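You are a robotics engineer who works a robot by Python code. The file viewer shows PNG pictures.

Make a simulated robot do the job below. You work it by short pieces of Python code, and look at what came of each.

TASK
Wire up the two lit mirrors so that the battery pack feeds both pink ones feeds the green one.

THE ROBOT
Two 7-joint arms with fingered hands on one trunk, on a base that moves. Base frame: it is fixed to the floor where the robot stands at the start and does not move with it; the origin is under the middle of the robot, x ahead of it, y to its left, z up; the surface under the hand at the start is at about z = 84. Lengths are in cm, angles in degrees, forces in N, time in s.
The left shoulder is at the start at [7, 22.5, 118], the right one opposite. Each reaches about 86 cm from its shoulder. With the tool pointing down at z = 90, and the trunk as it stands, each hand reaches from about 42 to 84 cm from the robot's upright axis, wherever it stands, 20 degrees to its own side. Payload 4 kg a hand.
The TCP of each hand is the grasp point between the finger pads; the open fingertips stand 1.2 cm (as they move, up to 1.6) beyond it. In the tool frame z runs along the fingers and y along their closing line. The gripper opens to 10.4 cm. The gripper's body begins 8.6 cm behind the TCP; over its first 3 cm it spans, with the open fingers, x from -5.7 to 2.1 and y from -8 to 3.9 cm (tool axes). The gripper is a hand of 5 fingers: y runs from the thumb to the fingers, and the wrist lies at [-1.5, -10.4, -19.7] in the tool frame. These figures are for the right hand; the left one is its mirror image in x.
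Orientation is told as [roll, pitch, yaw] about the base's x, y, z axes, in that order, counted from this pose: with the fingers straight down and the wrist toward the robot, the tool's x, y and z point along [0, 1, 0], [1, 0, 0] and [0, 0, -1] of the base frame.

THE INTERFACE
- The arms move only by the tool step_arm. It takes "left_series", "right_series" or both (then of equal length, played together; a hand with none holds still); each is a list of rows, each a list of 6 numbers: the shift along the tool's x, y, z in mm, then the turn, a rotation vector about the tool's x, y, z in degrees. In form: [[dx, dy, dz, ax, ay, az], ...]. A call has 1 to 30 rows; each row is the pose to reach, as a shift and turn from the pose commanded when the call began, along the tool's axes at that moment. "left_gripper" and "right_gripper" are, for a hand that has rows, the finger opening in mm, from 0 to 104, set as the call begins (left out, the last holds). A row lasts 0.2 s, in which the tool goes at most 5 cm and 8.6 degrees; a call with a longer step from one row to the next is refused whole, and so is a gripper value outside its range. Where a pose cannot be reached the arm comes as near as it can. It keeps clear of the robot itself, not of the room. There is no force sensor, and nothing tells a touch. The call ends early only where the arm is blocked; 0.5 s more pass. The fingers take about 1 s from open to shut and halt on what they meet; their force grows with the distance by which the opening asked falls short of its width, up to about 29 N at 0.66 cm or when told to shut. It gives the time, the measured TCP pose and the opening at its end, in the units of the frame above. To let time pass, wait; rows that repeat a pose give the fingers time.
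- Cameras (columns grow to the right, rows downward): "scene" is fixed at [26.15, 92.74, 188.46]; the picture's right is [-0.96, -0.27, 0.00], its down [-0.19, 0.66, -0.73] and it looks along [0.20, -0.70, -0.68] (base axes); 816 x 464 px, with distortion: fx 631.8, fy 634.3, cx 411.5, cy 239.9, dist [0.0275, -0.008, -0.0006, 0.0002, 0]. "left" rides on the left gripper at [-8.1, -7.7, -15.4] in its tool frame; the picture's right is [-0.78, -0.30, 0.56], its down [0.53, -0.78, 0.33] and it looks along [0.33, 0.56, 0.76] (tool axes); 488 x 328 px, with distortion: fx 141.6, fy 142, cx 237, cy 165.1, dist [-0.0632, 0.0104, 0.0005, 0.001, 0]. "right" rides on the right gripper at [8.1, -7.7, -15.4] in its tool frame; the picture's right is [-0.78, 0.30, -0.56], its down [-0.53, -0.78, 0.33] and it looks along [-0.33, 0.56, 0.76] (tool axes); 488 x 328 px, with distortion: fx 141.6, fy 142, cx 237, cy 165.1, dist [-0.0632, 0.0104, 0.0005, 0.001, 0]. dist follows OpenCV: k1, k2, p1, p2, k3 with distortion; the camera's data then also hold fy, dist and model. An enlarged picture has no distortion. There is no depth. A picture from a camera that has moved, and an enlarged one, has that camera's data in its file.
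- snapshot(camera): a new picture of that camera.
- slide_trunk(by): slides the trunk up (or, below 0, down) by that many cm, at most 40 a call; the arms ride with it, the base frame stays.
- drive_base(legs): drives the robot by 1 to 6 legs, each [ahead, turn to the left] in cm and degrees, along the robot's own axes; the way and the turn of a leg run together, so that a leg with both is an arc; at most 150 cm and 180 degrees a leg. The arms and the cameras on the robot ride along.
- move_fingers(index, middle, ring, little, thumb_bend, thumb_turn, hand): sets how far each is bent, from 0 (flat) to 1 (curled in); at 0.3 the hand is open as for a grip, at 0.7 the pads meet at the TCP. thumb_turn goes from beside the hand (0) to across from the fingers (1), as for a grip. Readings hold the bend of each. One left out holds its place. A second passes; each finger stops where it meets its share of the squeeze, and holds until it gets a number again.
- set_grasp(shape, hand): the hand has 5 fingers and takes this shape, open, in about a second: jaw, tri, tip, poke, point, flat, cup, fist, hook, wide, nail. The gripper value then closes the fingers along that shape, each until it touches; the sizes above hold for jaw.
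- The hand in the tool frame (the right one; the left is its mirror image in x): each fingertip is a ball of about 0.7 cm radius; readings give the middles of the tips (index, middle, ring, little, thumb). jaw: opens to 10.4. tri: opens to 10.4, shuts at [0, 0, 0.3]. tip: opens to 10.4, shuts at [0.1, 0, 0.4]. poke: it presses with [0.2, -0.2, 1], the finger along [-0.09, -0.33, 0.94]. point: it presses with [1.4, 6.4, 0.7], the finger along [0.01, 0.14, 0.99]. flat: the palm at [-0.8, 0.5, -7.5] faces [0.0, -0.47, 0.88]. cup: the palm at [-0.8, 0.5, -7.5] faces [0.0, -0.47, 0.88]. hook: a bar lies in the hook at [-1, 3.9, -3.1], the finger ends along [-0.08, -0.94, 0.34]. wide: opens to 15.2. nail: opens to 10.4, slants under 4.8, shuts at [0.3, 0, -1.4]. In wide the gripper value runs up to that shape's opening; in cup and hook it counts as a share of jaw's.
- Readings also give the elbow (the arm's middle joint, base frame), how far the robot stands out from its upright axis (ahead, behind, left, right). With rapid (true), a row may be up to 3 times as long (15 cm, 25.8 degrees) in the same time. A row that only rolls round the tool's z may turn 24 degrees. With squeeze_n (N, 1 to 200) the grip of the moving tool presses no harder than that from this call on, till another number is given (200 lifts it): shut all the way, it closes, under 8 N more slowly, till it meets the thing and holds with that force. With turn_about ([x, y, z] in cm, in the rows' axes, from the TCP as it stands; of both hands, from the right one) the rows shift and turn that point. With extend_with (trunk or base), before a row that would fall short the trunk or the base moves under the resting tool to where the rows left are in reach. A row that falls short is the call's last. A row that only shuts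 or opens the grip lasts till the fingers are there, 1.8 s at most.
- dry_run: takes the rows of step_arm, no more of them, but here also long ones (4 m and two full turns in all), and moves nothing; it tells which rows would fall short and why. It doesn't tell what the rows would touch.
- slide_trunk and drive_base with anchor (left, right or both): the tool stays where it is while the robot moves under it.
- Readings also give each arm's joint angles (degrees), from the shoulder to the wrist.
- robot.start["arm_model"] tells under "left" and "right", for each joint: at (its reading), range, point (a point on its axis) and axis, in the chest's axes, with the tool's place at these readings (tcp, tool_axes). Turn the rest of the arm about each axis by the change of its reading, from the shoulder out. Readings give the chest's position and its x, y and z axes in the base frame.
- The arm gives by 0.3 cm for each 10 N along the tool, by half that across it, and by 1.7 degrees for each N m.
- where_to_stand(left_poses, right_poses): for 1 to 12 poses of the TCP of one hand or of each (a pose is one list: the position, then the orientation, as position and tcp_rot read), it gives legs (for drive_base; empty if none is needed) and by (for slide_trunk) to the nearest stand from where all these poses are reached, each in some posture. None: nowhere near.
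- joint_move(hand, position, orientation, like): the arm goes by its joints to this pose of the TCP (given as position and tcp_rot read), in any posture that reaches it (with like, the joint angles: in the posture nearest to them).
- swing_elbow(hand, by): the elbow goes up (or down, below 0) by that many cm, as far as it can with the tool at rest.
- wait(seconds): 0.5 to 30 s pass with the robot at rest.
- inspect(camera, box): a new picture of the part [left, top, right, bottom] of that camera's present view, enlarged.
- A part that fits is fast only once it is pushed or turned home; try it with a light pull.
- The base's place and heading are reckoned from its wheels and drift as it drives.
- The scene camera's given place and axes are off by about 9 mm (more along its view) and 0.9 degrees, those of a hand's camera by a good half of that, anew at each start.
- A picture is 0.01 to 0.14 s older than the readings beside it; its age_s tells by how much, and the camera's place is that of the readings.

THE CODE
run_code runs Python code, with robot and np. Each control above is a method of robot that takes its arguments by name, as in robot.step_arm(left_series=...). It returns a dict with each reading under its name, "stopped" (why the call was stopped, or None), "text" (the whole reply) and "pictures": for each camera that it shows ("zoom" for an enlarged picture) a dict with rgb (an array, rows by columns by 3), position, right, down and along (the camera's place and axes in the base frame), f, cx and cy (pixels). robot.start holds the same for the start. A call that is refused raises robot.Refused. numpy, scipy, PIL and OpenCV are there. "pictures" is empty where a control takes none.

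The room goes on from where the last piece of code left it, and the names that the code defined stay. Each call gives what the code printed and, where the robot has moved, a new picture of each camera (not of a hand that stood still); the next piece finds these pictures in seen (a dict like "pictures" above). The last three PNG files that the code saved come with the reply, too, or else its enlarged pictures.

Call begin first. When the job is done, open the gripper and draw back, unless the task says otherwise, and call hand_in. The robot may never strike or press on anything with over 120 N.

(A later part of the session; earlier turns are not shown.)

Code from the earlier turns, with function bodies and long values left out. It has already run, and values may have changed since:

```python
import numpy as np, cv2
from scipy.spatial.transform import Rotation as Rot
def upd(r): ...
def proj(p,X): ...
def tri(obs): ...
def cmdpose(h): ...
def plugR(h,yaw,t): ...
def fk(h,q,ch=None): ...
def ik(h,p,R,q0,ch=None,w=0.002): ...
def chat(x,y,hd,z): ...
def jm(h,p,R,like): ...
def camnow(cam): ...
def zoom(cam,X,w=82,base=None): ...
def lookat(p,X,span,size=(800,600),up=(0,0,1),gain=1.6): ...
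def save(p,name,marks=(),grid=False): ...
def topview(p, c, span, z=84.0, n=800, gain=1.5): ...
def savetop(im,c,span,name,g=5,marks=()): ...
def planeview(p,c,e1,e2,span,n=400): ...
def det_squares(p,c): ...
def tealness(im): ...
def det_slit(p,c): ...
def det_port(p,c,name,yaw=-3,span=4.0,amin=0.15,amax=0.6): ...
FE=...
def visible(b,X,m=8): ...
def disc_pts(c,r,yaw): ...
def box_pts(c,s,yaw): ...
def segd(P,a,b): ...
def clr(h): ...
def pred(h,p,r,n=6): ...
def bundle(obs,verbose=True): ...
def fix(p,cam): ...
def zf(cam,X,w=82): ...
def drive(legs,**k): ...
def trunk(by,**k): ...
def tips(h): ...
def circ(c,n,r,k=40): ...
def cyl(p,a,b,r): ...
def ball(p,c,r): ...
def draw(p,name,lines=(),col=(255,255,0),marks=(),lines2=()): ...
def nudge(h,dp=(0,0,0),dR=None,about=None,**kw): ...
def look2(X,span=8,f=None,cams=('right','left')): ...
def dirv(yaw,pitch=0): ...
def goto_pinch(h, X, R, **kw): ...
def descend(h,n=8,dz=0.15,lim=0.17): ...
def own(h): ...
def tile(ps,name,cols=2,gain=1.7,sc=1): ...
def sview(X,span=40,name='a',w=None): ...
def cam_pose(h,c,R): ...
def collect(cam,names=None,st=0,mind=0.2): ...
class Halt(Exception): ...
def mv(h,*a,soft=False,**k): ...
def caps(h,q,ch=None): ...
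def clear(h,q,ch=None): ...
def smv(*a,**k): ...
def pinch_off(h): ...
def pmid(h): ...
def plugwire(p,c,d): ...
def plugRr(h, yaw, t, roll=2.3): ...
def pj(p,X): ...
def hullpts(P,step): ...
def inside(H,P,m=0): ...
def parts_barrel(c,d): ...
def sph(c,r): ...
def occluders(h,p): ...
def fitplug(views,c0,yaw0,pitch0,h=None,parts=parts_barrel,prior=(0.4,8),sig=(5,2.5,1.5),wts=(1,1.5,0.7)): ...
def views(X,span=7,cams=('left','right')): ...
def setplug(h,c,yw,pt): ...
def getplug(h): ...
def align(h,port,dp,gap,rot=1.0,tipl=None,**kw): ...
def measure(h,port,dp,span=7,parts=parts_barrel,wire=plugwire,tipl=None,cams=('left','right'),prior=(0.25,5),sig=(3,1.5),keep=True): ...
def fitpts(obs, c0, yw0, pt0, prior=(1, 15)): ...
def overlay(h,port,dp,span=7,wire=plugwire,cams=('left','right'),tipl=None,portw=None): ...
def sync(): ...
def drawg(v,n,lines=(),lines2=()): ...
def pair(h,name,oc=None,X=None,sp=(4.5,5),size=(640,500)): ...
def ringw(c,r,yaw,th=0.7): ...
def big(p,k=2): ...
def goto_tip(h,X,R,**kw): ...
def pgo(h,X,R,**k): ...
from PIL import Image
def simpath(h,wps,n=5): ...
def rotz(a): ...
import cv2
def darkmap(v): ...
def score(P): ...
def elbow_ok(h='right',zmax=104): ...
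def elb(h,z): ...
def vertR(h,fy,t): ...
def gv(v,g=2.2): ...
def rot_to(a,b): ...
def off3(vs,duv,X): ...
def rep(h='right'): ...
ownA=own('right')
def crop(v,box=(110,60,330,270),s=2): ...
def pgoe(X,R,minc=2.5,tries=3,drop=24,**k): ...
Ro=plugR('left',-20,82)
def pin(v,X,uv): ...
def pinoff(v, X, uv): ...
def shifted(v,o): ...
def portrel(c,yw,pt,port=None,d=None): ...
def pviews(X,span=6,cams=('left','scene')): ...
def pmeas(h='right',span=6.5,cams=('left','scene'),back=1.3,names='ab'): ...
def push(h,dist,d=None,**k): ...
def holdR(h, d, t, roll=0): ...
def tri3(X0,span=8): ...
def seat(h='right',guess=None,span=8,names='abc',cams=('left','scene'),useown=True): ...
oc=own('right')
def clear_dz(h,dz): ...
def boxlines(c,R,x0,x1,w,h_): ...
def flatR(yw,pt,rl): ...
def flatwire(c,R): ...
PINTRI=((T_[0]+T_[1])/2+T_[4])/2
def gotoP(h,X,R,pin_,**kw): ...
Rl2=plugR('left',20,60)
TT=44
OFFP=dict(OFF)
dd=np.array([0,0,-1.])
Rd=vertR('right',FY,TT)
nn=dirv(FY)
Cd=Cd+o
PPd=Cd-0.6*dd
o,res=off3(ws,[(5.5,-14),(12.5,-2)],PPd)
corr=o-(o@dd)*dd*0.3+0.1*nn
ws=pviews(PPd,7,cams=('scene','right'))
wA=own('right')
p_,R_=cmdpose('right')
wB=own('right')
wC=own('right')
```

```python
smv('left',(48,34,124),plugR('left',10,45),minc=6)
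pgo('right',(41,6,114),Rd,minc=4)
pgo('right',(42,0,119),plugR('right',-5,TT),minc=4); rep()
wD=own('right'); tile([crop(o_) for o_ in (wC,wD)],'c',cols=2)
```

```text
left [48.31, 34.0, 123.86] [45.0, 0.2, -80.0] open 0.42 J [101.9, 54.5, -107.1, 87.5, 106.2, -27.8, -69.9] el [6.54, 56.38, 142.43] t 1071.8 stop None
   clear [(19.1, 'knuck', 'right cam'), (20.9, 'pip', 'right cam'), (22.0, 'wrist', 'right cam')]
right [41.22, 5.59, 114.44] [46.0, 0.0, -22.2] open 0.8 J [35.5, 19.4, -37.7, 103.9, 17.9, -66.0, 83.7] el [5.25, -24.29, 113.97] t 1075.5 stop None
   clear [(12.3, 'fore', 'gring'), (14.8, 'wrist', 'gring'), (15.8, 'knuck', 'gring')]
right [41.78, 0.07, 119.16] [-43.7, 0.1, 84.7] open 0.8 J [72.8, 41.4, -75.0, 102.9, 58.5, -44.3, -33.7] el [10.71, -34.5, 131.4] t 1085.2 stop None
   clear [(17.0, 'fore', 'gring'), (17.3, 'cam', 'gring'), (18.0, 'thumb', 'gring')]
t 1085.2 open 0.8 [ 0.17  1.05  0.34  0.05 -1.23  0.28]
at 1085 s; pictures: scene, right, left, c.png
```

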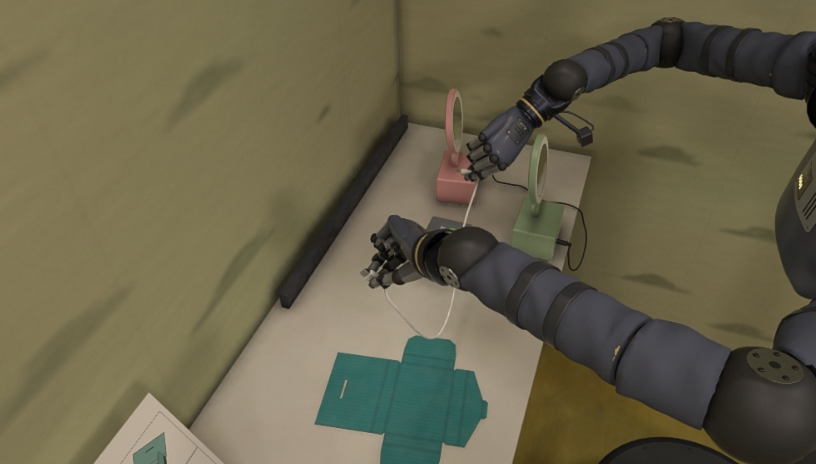

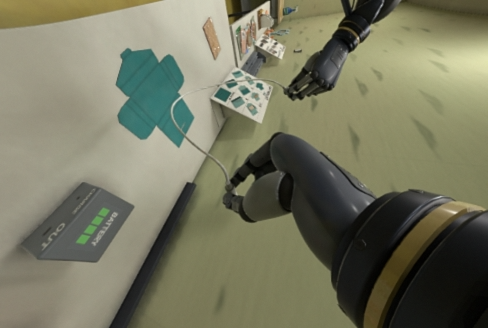

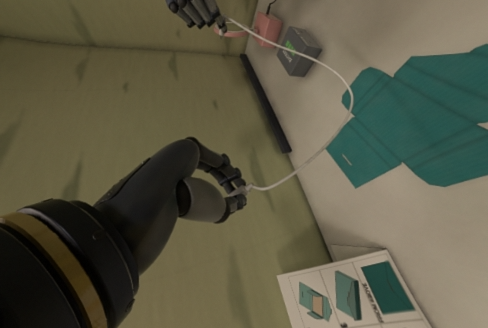

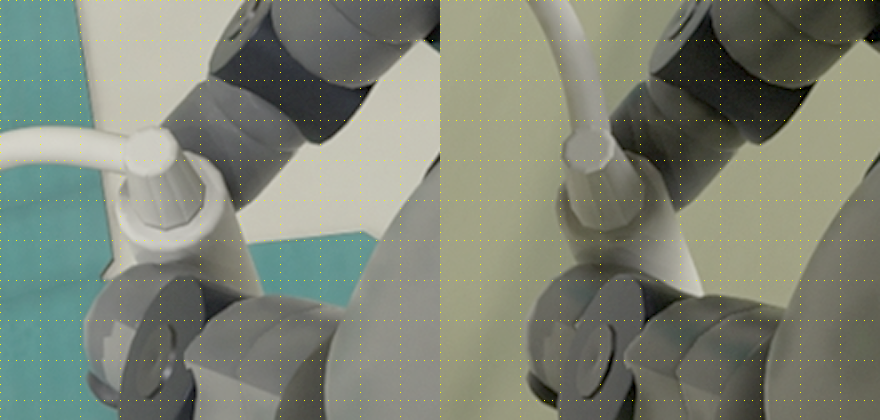

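```python
Ri=plugR('right',-5,TT)
pgoe((41,-14,119),Ri,minc=4)
smv('left',(44,19,123),plugR('left',0,35),minc=6)
pgoe((40.5,-28,119),Ri,minc=4)
smv('left',(43,8,122),plugR('left',0,25),minc=6)
pgoe((40.5,-39.5,117),Ri,minc=3.5); rep(); rep('left')
cs=[(dz,clear_dz('right',dz)[0],clear_dz('left',dz)[0]) for dz in (-5,-10,-15,-20)]; print(cs)
wE=own('right'); tile([crop(o_) for o_ in (wD,wE)],'c',cols=2)
```

```text
right [40.65, -13.95, 119.25] [-43.8, 0.0, 84.7] open 0.8 J [70.2, 60.8, -71.8, 103.6, 82.7, -38.2, -60.1] el [2.22, -42.06, 133.09] t 1088.4 stop None
   clear [(10.2, 'thumb', 'gring'), (10.9, 'tips', 'gring'), (11.6, 'wrist', 'gring')]
left [44.24, 18.8, 123.02] [35.0, 0.1, -90.1] open 0.41 J [104.8, 39.7, -109.1, 89.5, 109.7, -32.1, -60.0] el [11.78, 50.17, 144.76] t 1092.6 stop None
   clear [(22.7, 'knuck', 'right knuck'), (22.9, 'pip', 'right knuck'), (23.1, 'pip', 'right pip')]
right [40.16, -28.04, 119.28] [-44.3, 0.0, 84.8] open 0.8 J [65.9, 72.9, -66.9, 92.7, 113.1, -41.6, -95.8] el [-3.61, -45.2, 134.59] t 1096.1 stop None
   clear [(8.2, 'upper', 'rwall'), (9.3, 'knuck', 'gring'), (9.7, 'fore', 'rwall')]
left [43.09, 8.04, 122.23] [25.1, 0.1, -90.2] open 0.41 J [103.7, 22.9, -108.2, 79.6, 113.0, -36.9, -49.7] el [16.61, 41.99, 145.64] t 1098.6 stop None
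   clear [(25.9, 'knuck', 'right knuck'), (26.1, 'pip', 'right knuck'), (26.3, 'pip', 'right pip')]
right [40.36, -39.61, 117.4] [-44.3, 0.0, 84.8] open 0.8 J [59.4, 72.8, -59.6, 72.1, 128.0, -53.4, -120.3] el [-4.0, -45.21, 133.77] t 1101.2 stop None
   clear [(8.2, 'upper', 'rwall'), (8.4, 'fore', 'rwall'), (9.3, 'wrist', 'rwall')]
t 1101.2 open 0.8 [ 0.17  1.05  0.34  0.05 -1.23  0.28]
t 1101.2 open 0.4 [-0.87  0.98  0.44  0.02 -0.92  0.31]
[(-5, (7.7, 'knuck', 'gring'), (24.4, 'pip', 'gring')), (-10, (5.1, 'knuck', 'gring'), (22.5, 'pip', 'gring')), (-15, (3.7, 'knuck', 'gring'), (18.7, 'tips', 'bat')), (-20, (3.8, 'knuck', 'gring'), (14.6, 'tips', 'bat'))]
at 1101 s; pictures: scene, right, left, c.png
```

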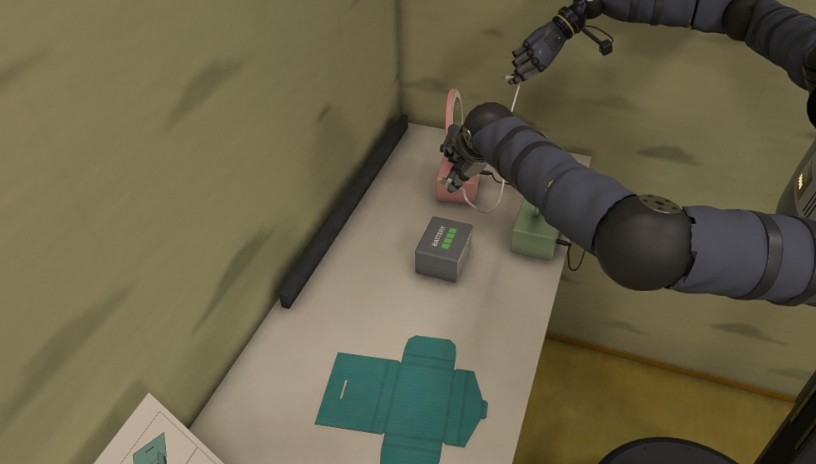

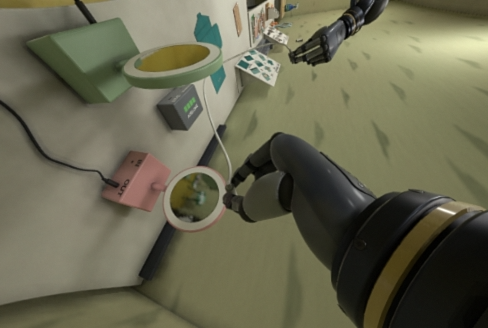

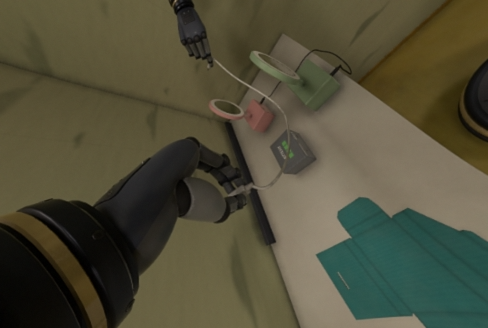

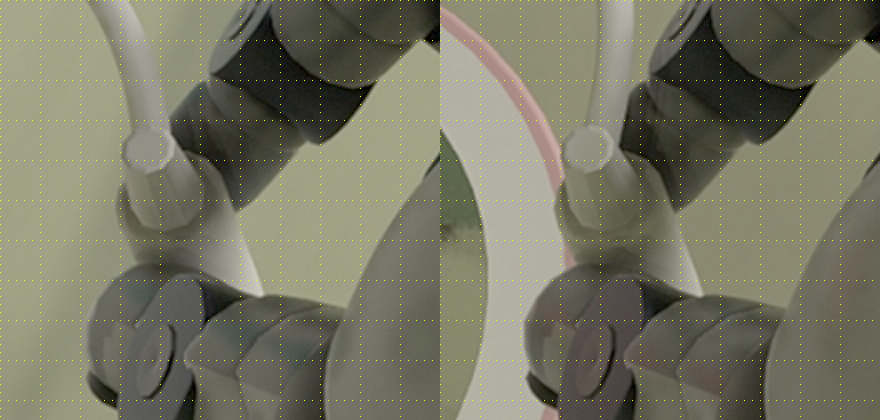

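```python
trunk(-20); rep(); rep('left'); print(clr('right'),clr('left'))
FE['pIN']=np.array([46.7,-35.35,88.1])
collect('right',names=['pIN'],st=9)
wF=own('right'); tile([crop(o_) for o_ in (wE,wF)],'c',cols=2)
```

```text
chest [-21.29, 8.29, 118.66] None
t 1104.5 open 0.8 [ 0.17  1.05  0.34  0.05 -1.23  0.28]
t 1104.5 open 0.39 [-0.92  0.99  0.36  0.02 -0.92  0.31]
[(3.8, 'knuck', 'gring'), (5.6, 'wrist', 'gring'), (7.3, 'pip', 'gring')] [(14.5, 'tips', 'bat'), (14.8, 'pip', 'bat'), (17.4, 'knuck', 'bat')]
right [('pIN', [46.69, -35.57, 87.95])]
at 1104 s; pictures: scene, right, left, c.png
```

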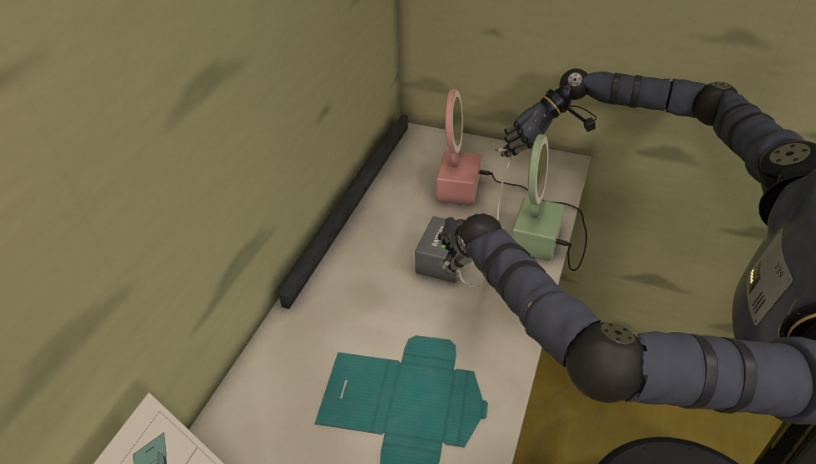

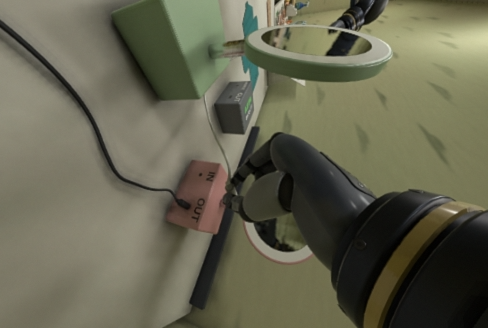

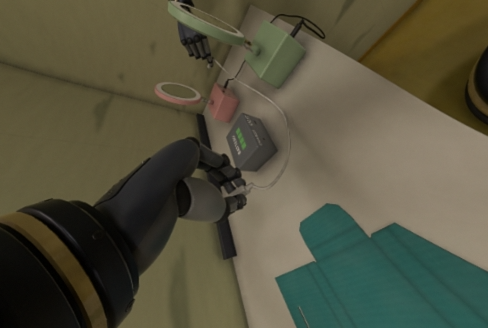

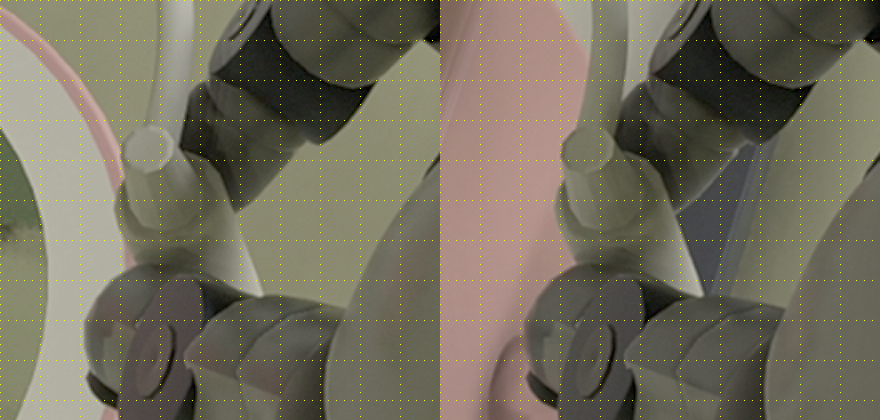

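```python
pgoe((40.5,-37.5,93),Ri,minc=2); collect('right',names=['pIN'],st=9)
Rs=Rot.from_rotvec(dirv(0)*np.radians(-45)).as_matrix()@plugR('left',0,8)
XS=np.array([40.5,4.5,86.2])
print(pred('left',XS+[-3,0,6]-Rs@PINTRI,Rs,n=10))
smv('left',XS+[-3,0,6]-Rs@PINTRI,Rs,minc=3)
smv('left',XS-Rs@PINTRI,Rs,minc=0.3)
v=own('left'); vs_=pviews(XS,14,cams=('scene',))[0]; tile([v],'a',cols=1,sc=1.3); draw(vs_,'b'); rep(); rep('left')
```

```text
right [40.33, -37.33, 93.24] [-44.1, -0.1, 84.9] open 0.8 J [55.7, 71.9, -62.1, 74.9, 129.5, -46.9, -122.1] el [-3.88, -44.91, 112.51] t 1105.2 stop None
   clear [(3.5, 'knuck', 'gring'), (3.6, 'wrist', 'gring'), (4.7, 'knuck', 'gbase')]
right [('pIN', [46.69, -35.49, 87.91])]
((9.1, 'wrist', 'table'), array([ 58.,  28., -71.,  72., 148., -43., -96.]), np.float64(0.0), array([ 11.63,  44.59, 103.28]))
left [37.46, 4.66, 92.44] [8.4, -45.2, -90.3] open 0.4 J [56.1, 27.8, -67.5, 72.2, 144.2, -43.7, -94.7] el [11.32, 44.54, 102.27] t 1109.7 stop None
   clear [(9.1, 'wrist', 'table'), (9.3, 'fore', 'table'), (10.5, 'tips', 'bat')]
left [40.34, 4.21, 86.47] [8.4, -45.2, -90.4] open 0.4 J [52.3, 17.2, -60.6, 52.0, 140.5, -54.2, -103.3] el [11.84, 38.91, 99.74] t 1110.6 stop None
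   clear [(3.0, 'wrist', 'table'), (3.3, 'fore', 'table'), (4.6, 'cam', 'table')]
t 1110.6 open 0.8 [ 0.17  1.05  0.34  0.05 -1.23  0.28]
t 1110.6 open 0.4 [-0.92  0.99  0.36 -0.11 -0.88  0.32]
at 1111 s; pictures: scene, right, left, a.png, b.png
```

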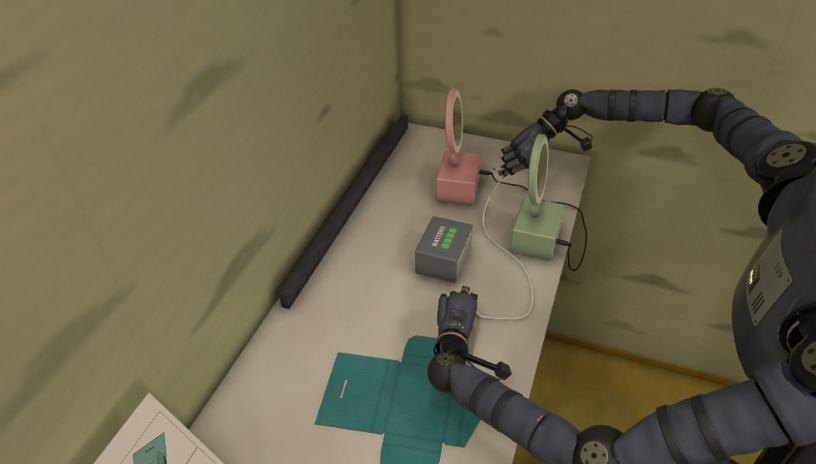

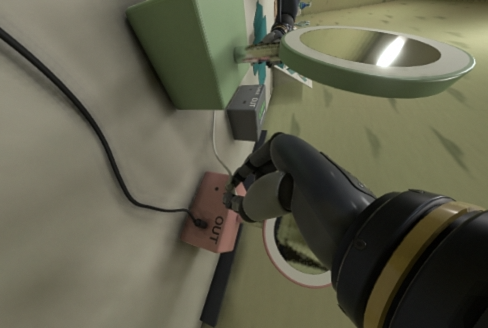

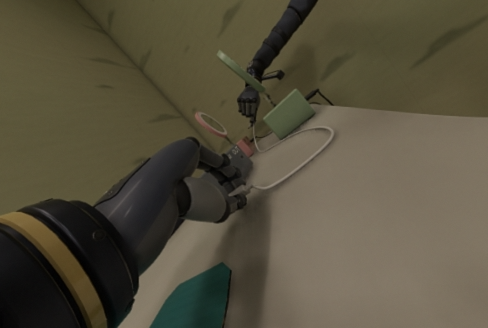

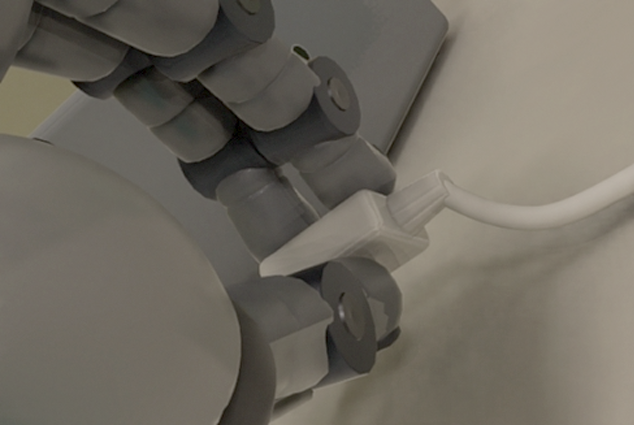

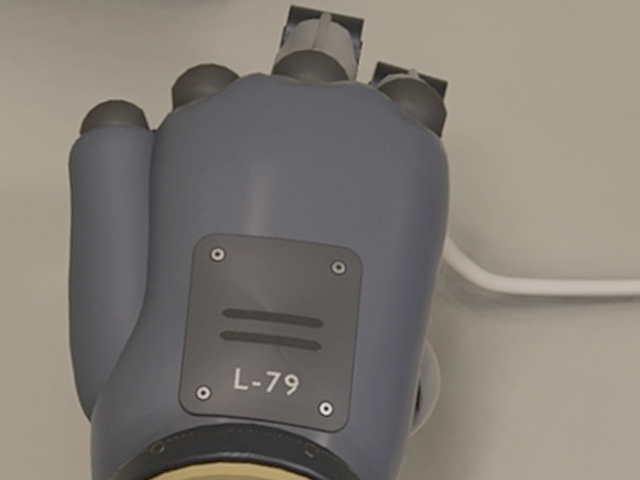

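```python
nudge('left',[0,0,-0.25],quiet=True)
p_,R_=cmdpose('left'); mv('left',p_,R_,grip=16,squeeze_n=200,hold=3,quiet=True)
v=own('left')
nudge('left',[0,1.5,0.6],step=0.5,quiet=True,grip=24)
v2=own('left')
nudge('left',[0,2,5],step=1.5,quiet=True)
v3=lookat(zf('left',XS-[0,0,1.5],w=100),XS-[0,0,1.5],9,size=(640,480),gain=1.3)
tile([v,v2],'a',sc=1.2); draw(v3,'b')
```

```text
at 1115 s; pictures: scene, left, a.png, b.png
```

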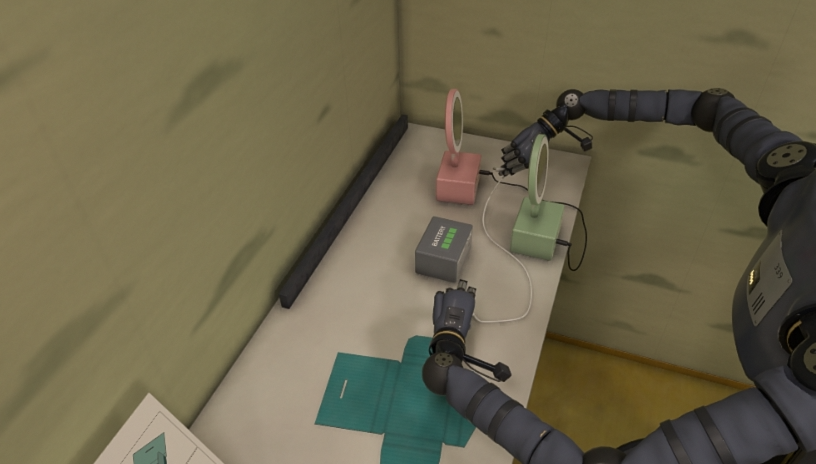

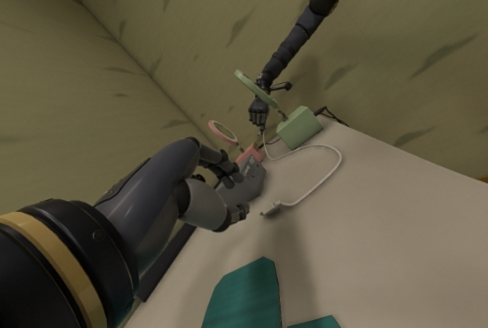

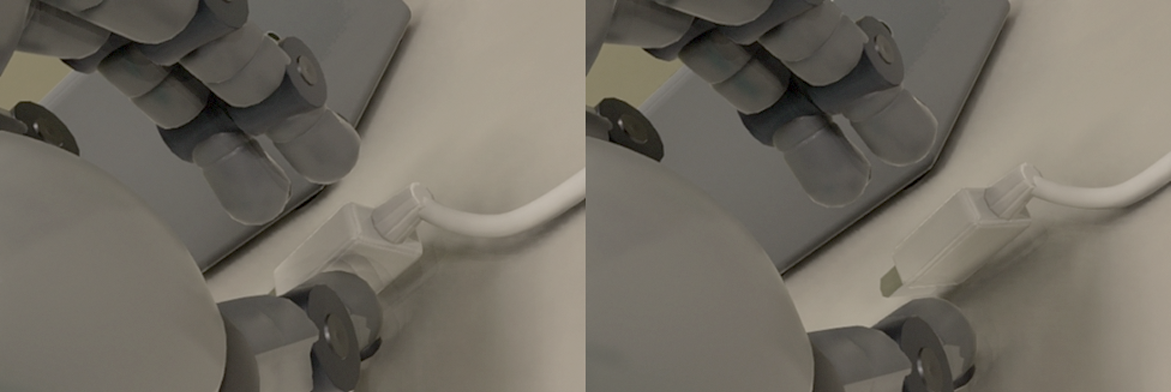

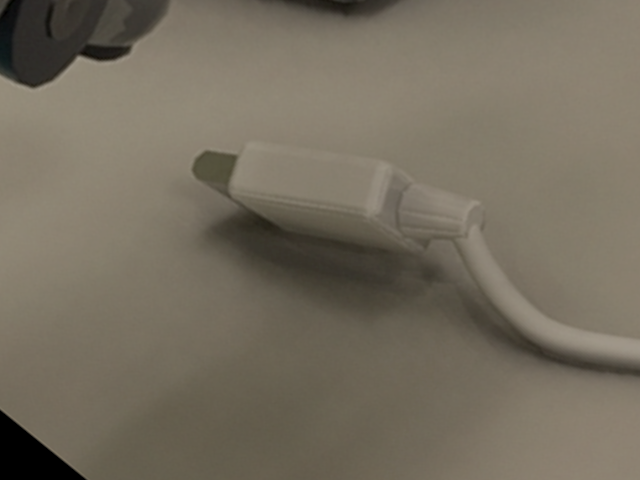

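```python
upd(robot.set_grasp(shape='nail',hand='left'))
smv('left',(42,8,101),plugR('left',0,35),minc=3,grip=19)
smv('left',cam_pose('left',(36,4,96),Ro),Ro,minc=3)
smv('left',cam_pose('left',(38.5,0,92.8),Ro),Ro,minc=3)
dp=dirv(3.0); lf=dirv(93.0); PORT=np.array([46.85,-35.45,88.0])
pgoe(PORT-(2.9+3.0)*dp,plugR('right',3.0,TT),minc=2); rep()
OFF={'left':np.zeros(3),'scene':OFFP['scene'].copy()}
ws=pviews(PORT-2.5*dp,span=10)
for v,n in zip(ws,'ab'): drawg(v,n)
wG=own('right'); tile([crop(o_) for o_ in (wF,wG)],'c',cols=2)
```

```text
left [41.82, 8.22, 100.72] [35.4, 0.2, -89.9] open 1.89 J [95.6, 28.9, -99.7, 92.0, 81.0, -34.8, -31.8] el [15.69, 44.79, 121.74] t 1120.3 stop None
   clear [(13.7, 'tips', 'bat'), (13.8, 'pip', 'bat'), (16.4, 'knuck', 'bat')]
left [48.89, -8.75, 101.9] [82.0, -0.1, -110.0] open 1.89 J [71.6, 8.3, -84.3, 68.7, 20.8, -3.8, -33.7] el [17.39, 33.56, 108.6] t 1123.6 stop None
   clear [(8.5, 'knuck', 'bat'), (8.7, 'thumb', 'bat'), (9.0, 'cam', 'table')]
left [51.25, -12.77, 98.6] [82.2, 0.1, -110.0] open 1.89 J [71.0, -2.9, -86.9, 49.6, 20.3, 4.6, -33.5] el [17.08, 27.12, 108.4] t 1124.5 stop None
   clear [(4.9, 'knuck', 'bat'), (5.4, 'wrist', 'bat'), (5.6, 'thumb', 'bat')]
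!! not moving on: clearance ((0.5, 'knuck', 'gbase'), array([  52.,   65.,  -61.,   65.,  133.,  -53., -136.]), np.float64(0.0), array([ -1.48, -43.38, 110.19]))
right [40.29, -37.53, 93.3] [-44.1, -0.1, 84.9] open 0.8 J [55.3, 71.8, -62.1, 74.6, 129.9, -46.8, -122.7] el [-3.66, -44.96, 112.8] t 1124.5 stop None
elbow [2.28, -31.83, 96.2]
!! not moving on: clearance ((0.5, 'knuck', 'gbase'), array([  33.,   29.,   21.,   65.,   65.,  -93., -129.]), np.float64(0.0), array([  2.91, -30.95,  96.32]))
right [40.31, -37.31, 93.2] [-44.3, -0.1, 84.9] open 0.81 J [32.8, 30.1, 23.3, 74.4, 63.2, -92.8, -117.4] el [2.28, -31.83, 96.2] t 1126.9 stop None
Traceback (most recent call last):
  File "code218", line 7, in <module>
    pgoe(PORT-(2.9+3.0)*dp,plugR('right',3.0,TT),minc=2); rep()
    ~~~~^^^^^^^^^^^^^^^^^^^^^^^^^^^^^^^^^^^^^^^^^^^^^^^^
  File "code160", line 4, in pgoe
    try: return pgo('right',X,R,minc=minc,**k)
                ~~~^^^^^^^^^^^^^^^^^^^^^^^^^^^
  File "code116", line 4, in pgo
    def pgo(h,X,R,**k): return smv(h,np.array(X,float)-R@PIN[h],R,**k)
                               ~~~^^^^^^^^^^^^^^^^^^^^^^^^^^^^^^^^^^^^
  File "code58", line 26, in smv
    if not _smv(*a,**k): raise Halt('clearance')
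                         ^^^^^^^^^^^^^^^^^^^^^^^
Halt: clearance
at 1127 s; pictures: scene, left
```

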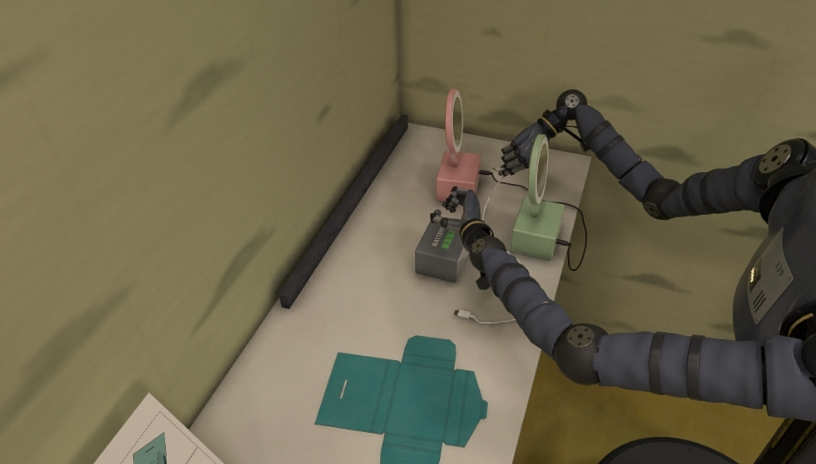

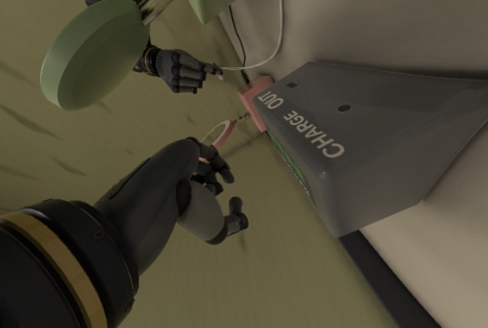

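```python
Xs=PORT-(2.85+1.5)*dp
pgo('right',Xs+[0,-1.0,3.5],plugR('right',0,TT),minc=1.5)
pgo('right',Xs,plugR('right',3.0,TT),minc=1.3); rep()
OFF={'left':np.zeros(3),'scene':OFFP['scene'].copy()}
ws=pviews(PORT-2*dp,span=9)
for v,n in zip(ws,'ab'): drawg(v,n)
wG=own('right'); tile([crop(o_) for o_ in (wF,wG)],'c',cols=2)
```

```text
right [42.31, -36.72, 91.9] [-43.6, 0.0, 90.3] open 0.81 J [38.1, 30.8, 19.1, 64.3, 64.2, -92.9, -124.4] el [4.34, -31.66, 97.9] t 1128.2 stop None
   clear [(4.2, 'knuck', 'gbase'), (4.7, 'tips', 'pbase'), (5.0, 'wrist', 'gring')]
right [42.33, -35.69, 88.36] [-43.7, 0.0, 93.2] open 0.81 J [36.7, 29.8, 18.4, 60.8, 65.0, -91.6, -130.0] el [4.17, -31.05, 97.23] t 1129.4 stop None
   clear [(1.7, 'knuck', 'gbase'), (4.3, 'pip', 'pbase'), (5.0, 'pip', 'gbase')]
t 1129.4 open 0.81 [ 0.17  1.05  0.34  0.05 -1.23  0.28]
at 1129 s; pictures: scene, right, a.png, b.png, c.png
```

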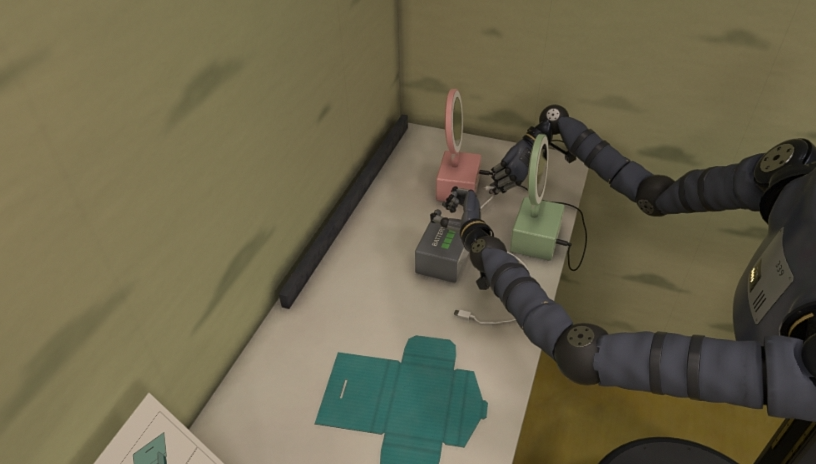

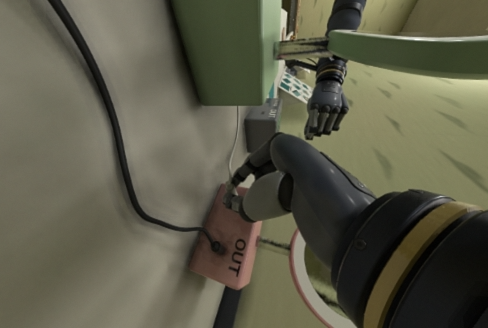

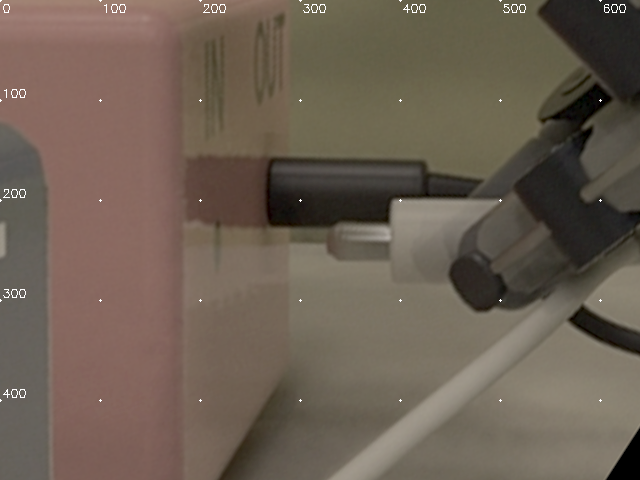

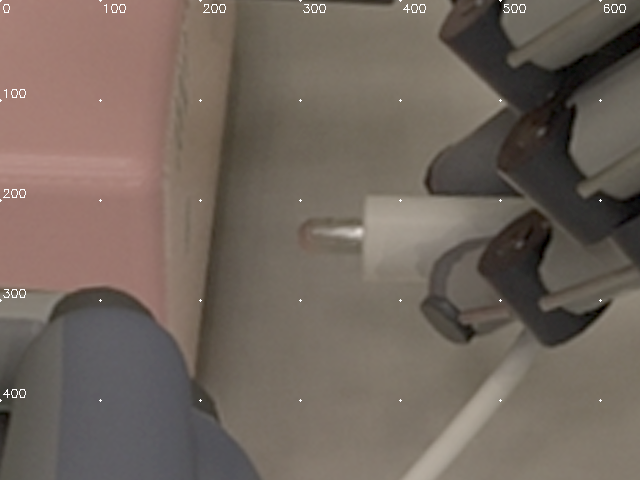

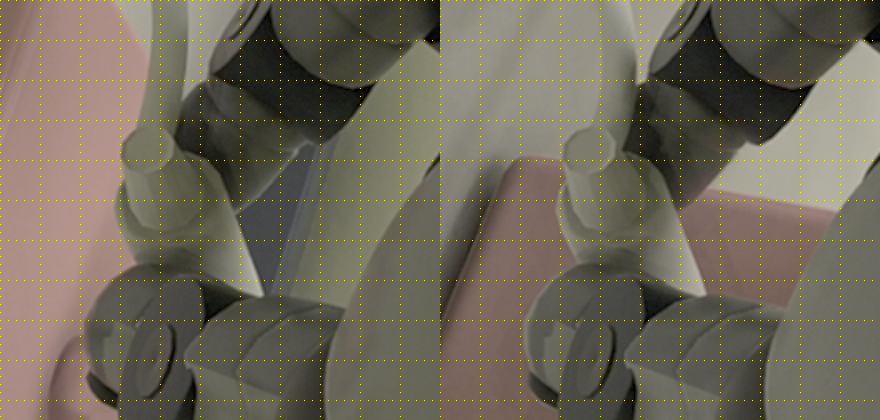

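```python
def enh(v,box,s=6):
    im=v['rgb'][box[1]:box[3],box[0]:box[2]].astype(np.float32).mean(2); im=cv2.GaussianBlur(im,(0,0),1.0)
    lo,hi=np.percentile(im,[0.5,99.5]); im=np.clip((im-lo)/(hi-lo)*255,0,255).astype(np.uint8)
    im=cv2.cvtColor(cv2.resize(im,None,fx=s,fy=s,interpolation=cv2.INTER_CUBIC),cv2.COLOR_GRAY2RGB)
    for y in range((box[1]+9)//10*10,box[3],10):
        Y=int((y-box[1]+0.5)*s); im[Y,::6]=(255,255,0); cv2.putText(im,str(y),(0,Y-2),0,0.45,(0,255,255),1)
    for x in range((box[0]+9)//10*10,box[2],10):
        X_=int((x-box[0]+0.5)*s); im[::12,X_]=(255,255,0); cv2.putText(im,str(x),(X_-10,12),0,0.4,(0,255,255),1)
    return im
Image.fromarray(np.hstack([enh(ws[0],(190,195,250,295)),enh(ws[1],(160,190,215,290))])).save('a.png')
```

```text
at 1129 s; pictures: a.png
```

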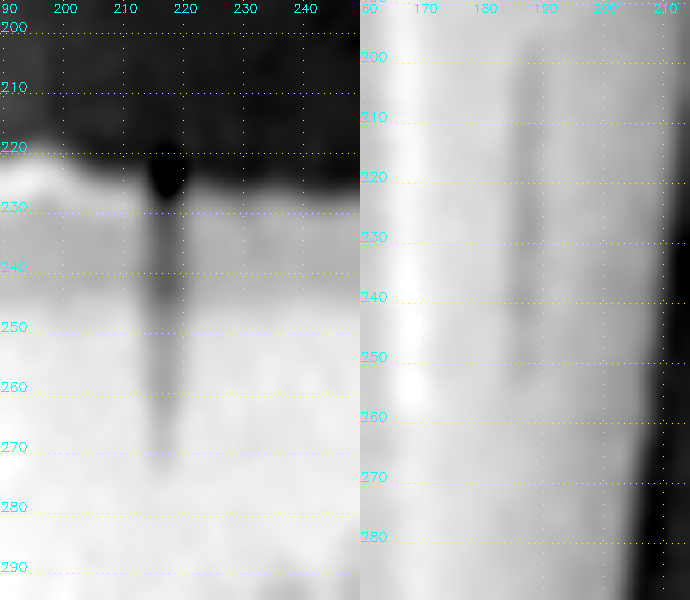

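```python
acc=np.mean([pviews(PORT-2*dp,span=9,cams=('scene',))[0]['rgb'].astype(np.float32).mean(2) for i in range(4)],0)
prof=[]
for y in range(185,275,3):
    xc=187.5-(y-226)*0.03; row=acc[y-1:y+2].mean(0); f_=lambda x:np.interp(x,np.arange(640),row)
    prof.append((y,round(float((f_(xc-6)+f_(xc+6))/2-f_(xc)),1)))
print(prof)
pr_=np.array(prof); w_=np.clip(pr_[:,1]-0.25*pr_[:,1].max(),0,None); yc=(pr_[:,0]*w_).sum()/w_.sum(); print(yc)
```

```text
[(185, 0.5), (188, 1.3), (191, 0.0), (194, -0.7), (197, 4.2), (200, 8.0), (203, 10.1), (206, 10.6), (209, 9.2), (212, 10.4), (215, 9.2), (218, 9.9), (221, 11.6), (224, 12.3), (227, 13.3), (230, 12.6), (233, 10.8), (236, 10.7), (239, 11.6), (242, 8.7), (245, 5.9), (248, 7.2), (251, 7.3), (254, 2.9), (257, -0.2), (260, 0.4), (263, 0.2), (266, -1.2), (269, -1.1), (272, 0.1)]
224.1444882707079
at 1129 s; pictures: 1753_zoom.png, 1755_zoom.png, 1757_zoom.png
```

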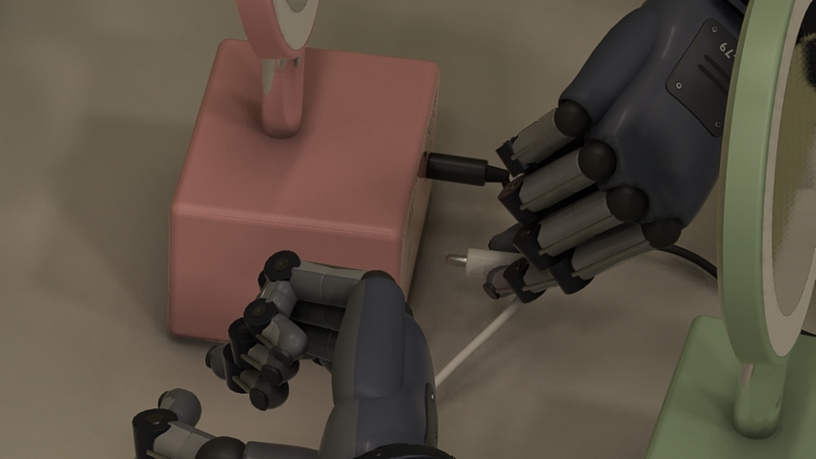

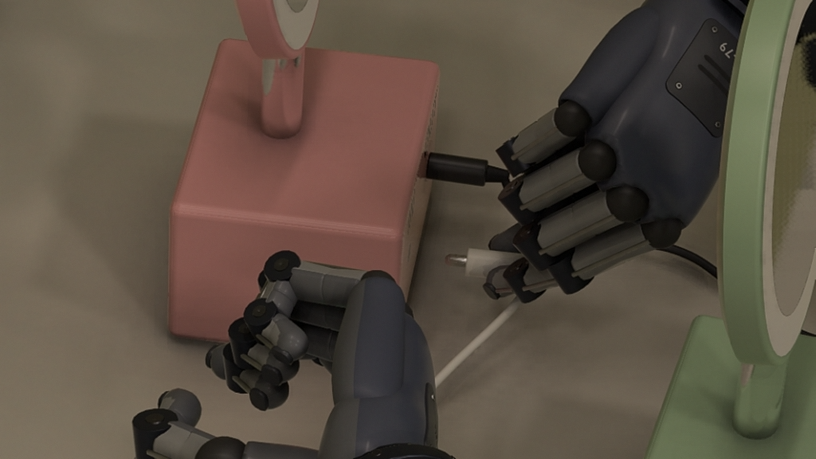

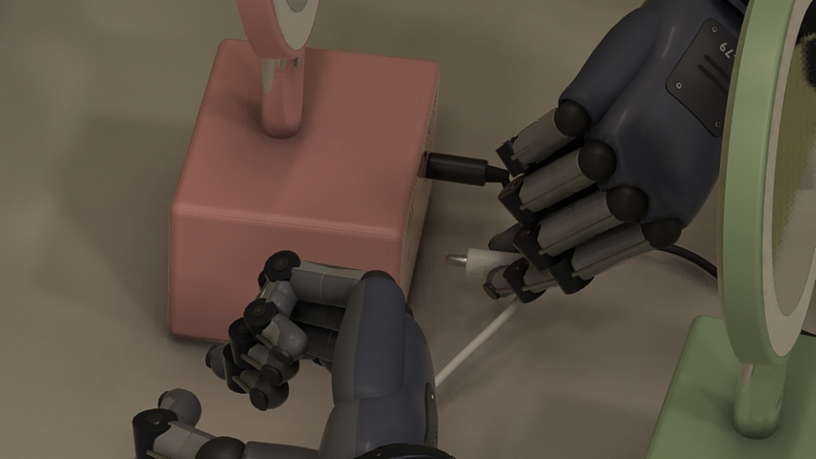

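```python
OFF['left']=OFF['left']+pinoff(ws[0],PORT,(217,245.5)); OFF['scene']=OFF['scene']+pinoff(ws[1],PORT,(187.3,225.3)); print(OFF)
BR=0.58
ws=pviews(PORT-2*dp,span=7)
c0=PORT-(1.6+2.175)*dp+0.1*lf
r_=fitplug(ws,c0,3,0,prior=(0.25,4)); portrel(*r_[:3]); setplug('right',*r_[:3])
for v,n in zip(ws,'ab'): draw(v,n,lines=plugwire(v,r_[0],dirv(r_[1],r_[2])),marks=[PORT])
```

```text
{'left': array([0.52, 0.08, 0.11]), 'scene': array([ 2.01, -0.34,  0.82])}
gap 1.61 left 0.27 up 0.12 yaw 4.6 pitch -1.7
at 1129 s; pictures: a.png, b.png
```

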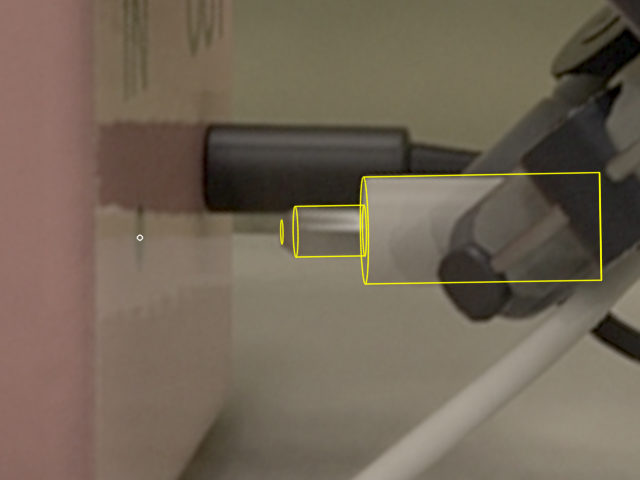

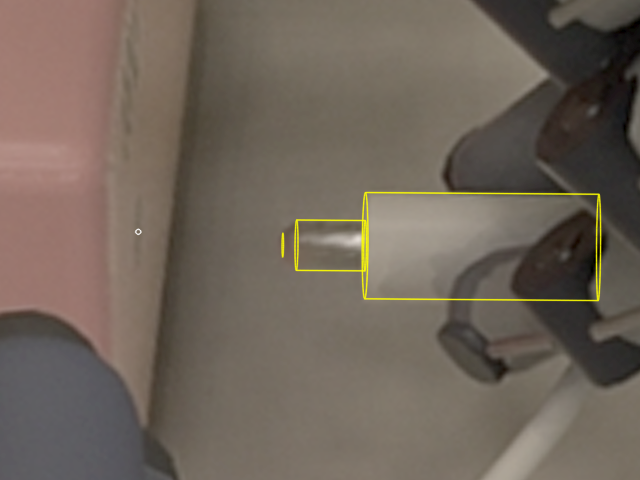

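```python
align('right',PORT,dp,0.8,rot=0.6,tipl=2.175,quiet=True)
ws,e=pmeas()
align('right',PORT,dp,0.3,rot=0.3,tipl=2.175,quiet=True)
ws,e=pmeas(); rep(); print(clr('right'))
```

```text
gap 0.78 left -0.00 up -0.00 yaw 6.0 pitch 0.4
gap 0.25 left 0.17 up 0.06 yaw 6.6 pitch 1.3
t 1131.1 open 0.81 [ 0.17  1.05  0.34  0.05 -1.23  0.28]
[(2.7, 'knuck', 'gbase'), (3.1, 'pip', 'pbase'), (3.6, 'tips', 'pbase')]
at 1131 s; pictures: scene, right, a.png, b.png
```

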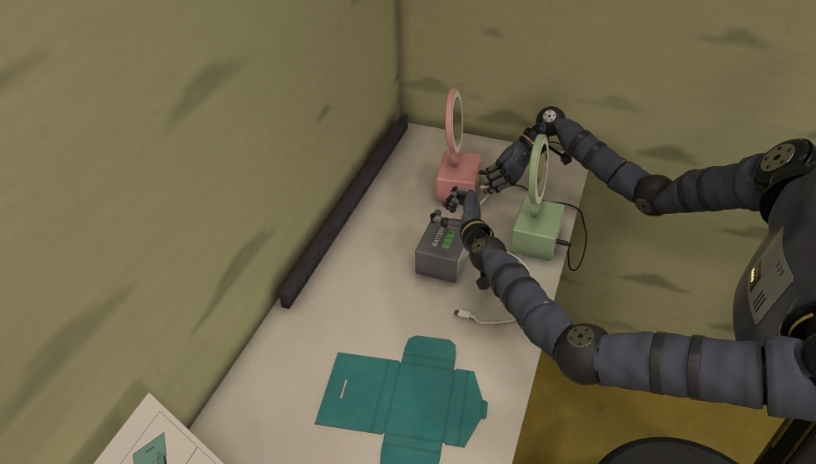

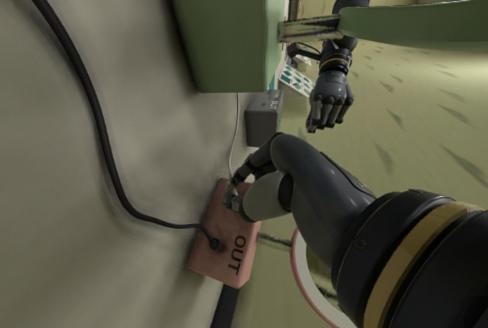

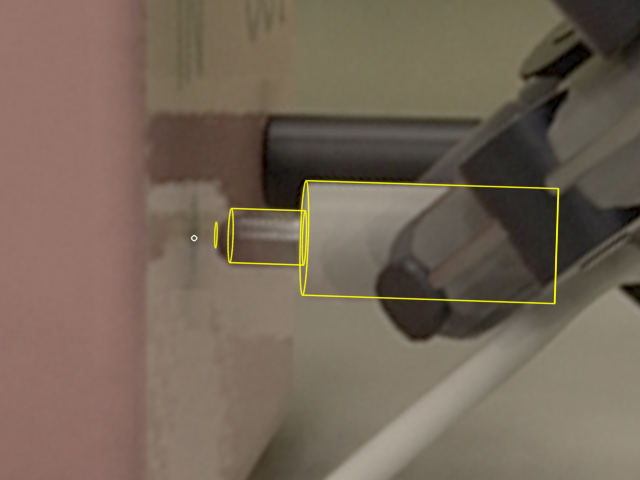

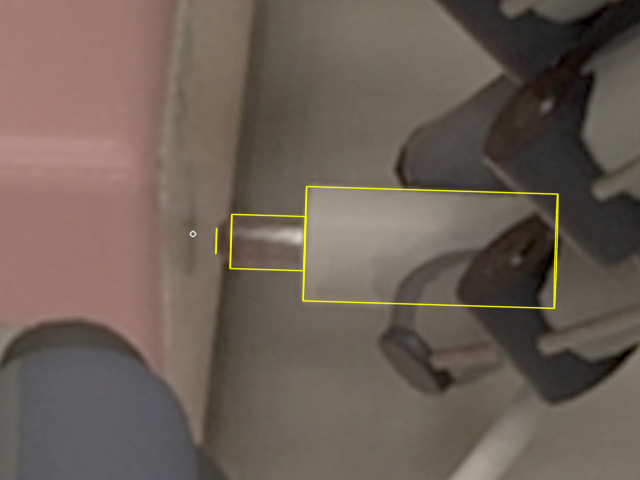

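```python
align('right',PORT,dp,0.2,rot=0.7,tipl=2.175,quiet=True)
ws,e=pmeas(); rep()
```

```text
gap 0.28 left 0.31 up -0.07 yaw 12.0 pitch -0.3
t 1131.6 open 0.81 [ 0.17  1.05  0.34  0.05 -1.23  0.28]
at 1132 s; pictures: scene, a.png, b.png
```

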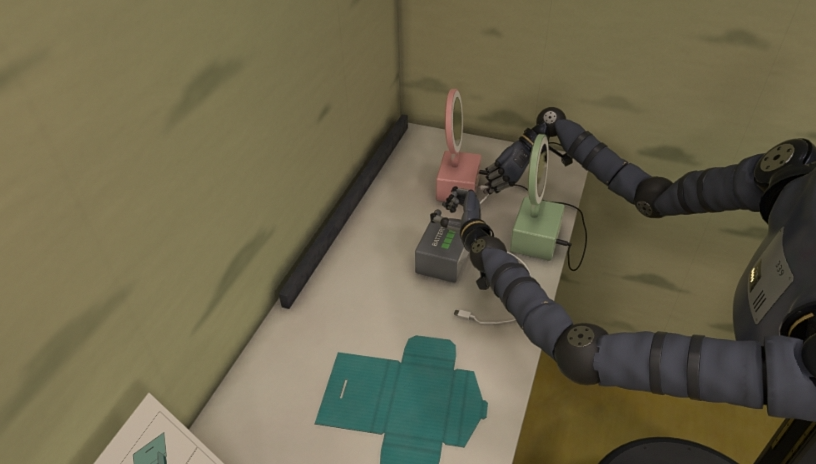

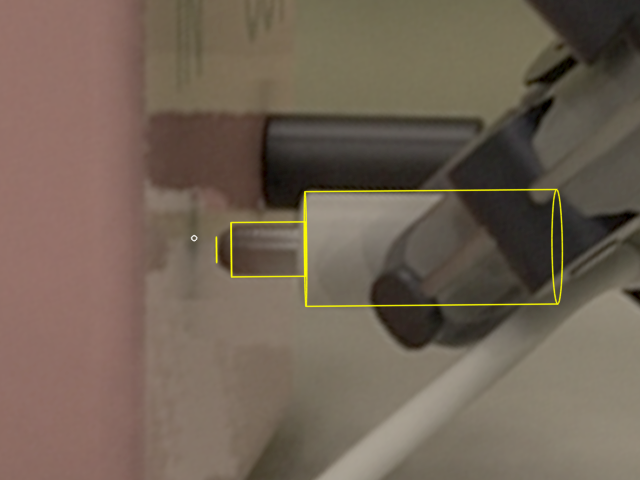

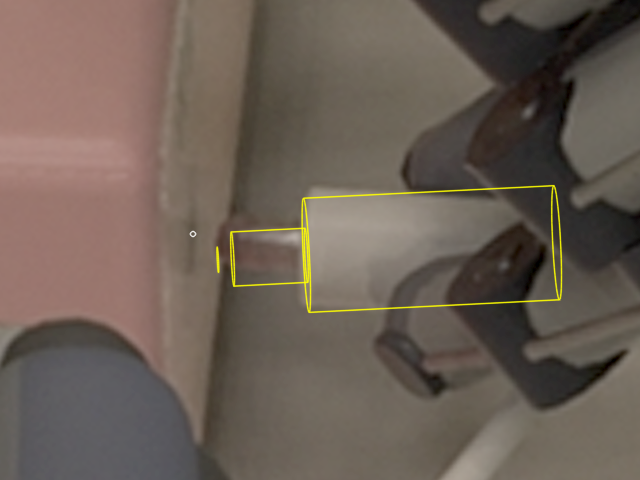

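```python
def man(ws,tl,ts):
    q,e_=tri([(ws[0],tl),(ws[1],ts)]); e=q-PORT; print('gap %.2f left %.2f up %.2f'%(-e@dp,e@lf,e[2]),e_); return e
e=man(ws,(217,249),(218,242))
nudge('right',-(e@lf)*lf-np.array([0,0,e[2]])+0.12*dp,quiet=True)
ws=pviews(PORT-1.0*dp,5)
for v,n in zip(ws,'ab'):
    draw(v,n,marks=[PORT],lines=[np.array([PORT,PORT-4*dp])])
print([proj(v,PORT)[0] for v in ws])
```

```text
gap 0.25 left -0.02 up -0.11 [0.01, 0.01]
[array([193.73, 237.56]), array([192.51, 233.29])]
at 1132 s; pictures: scene, a.png, b.png
```

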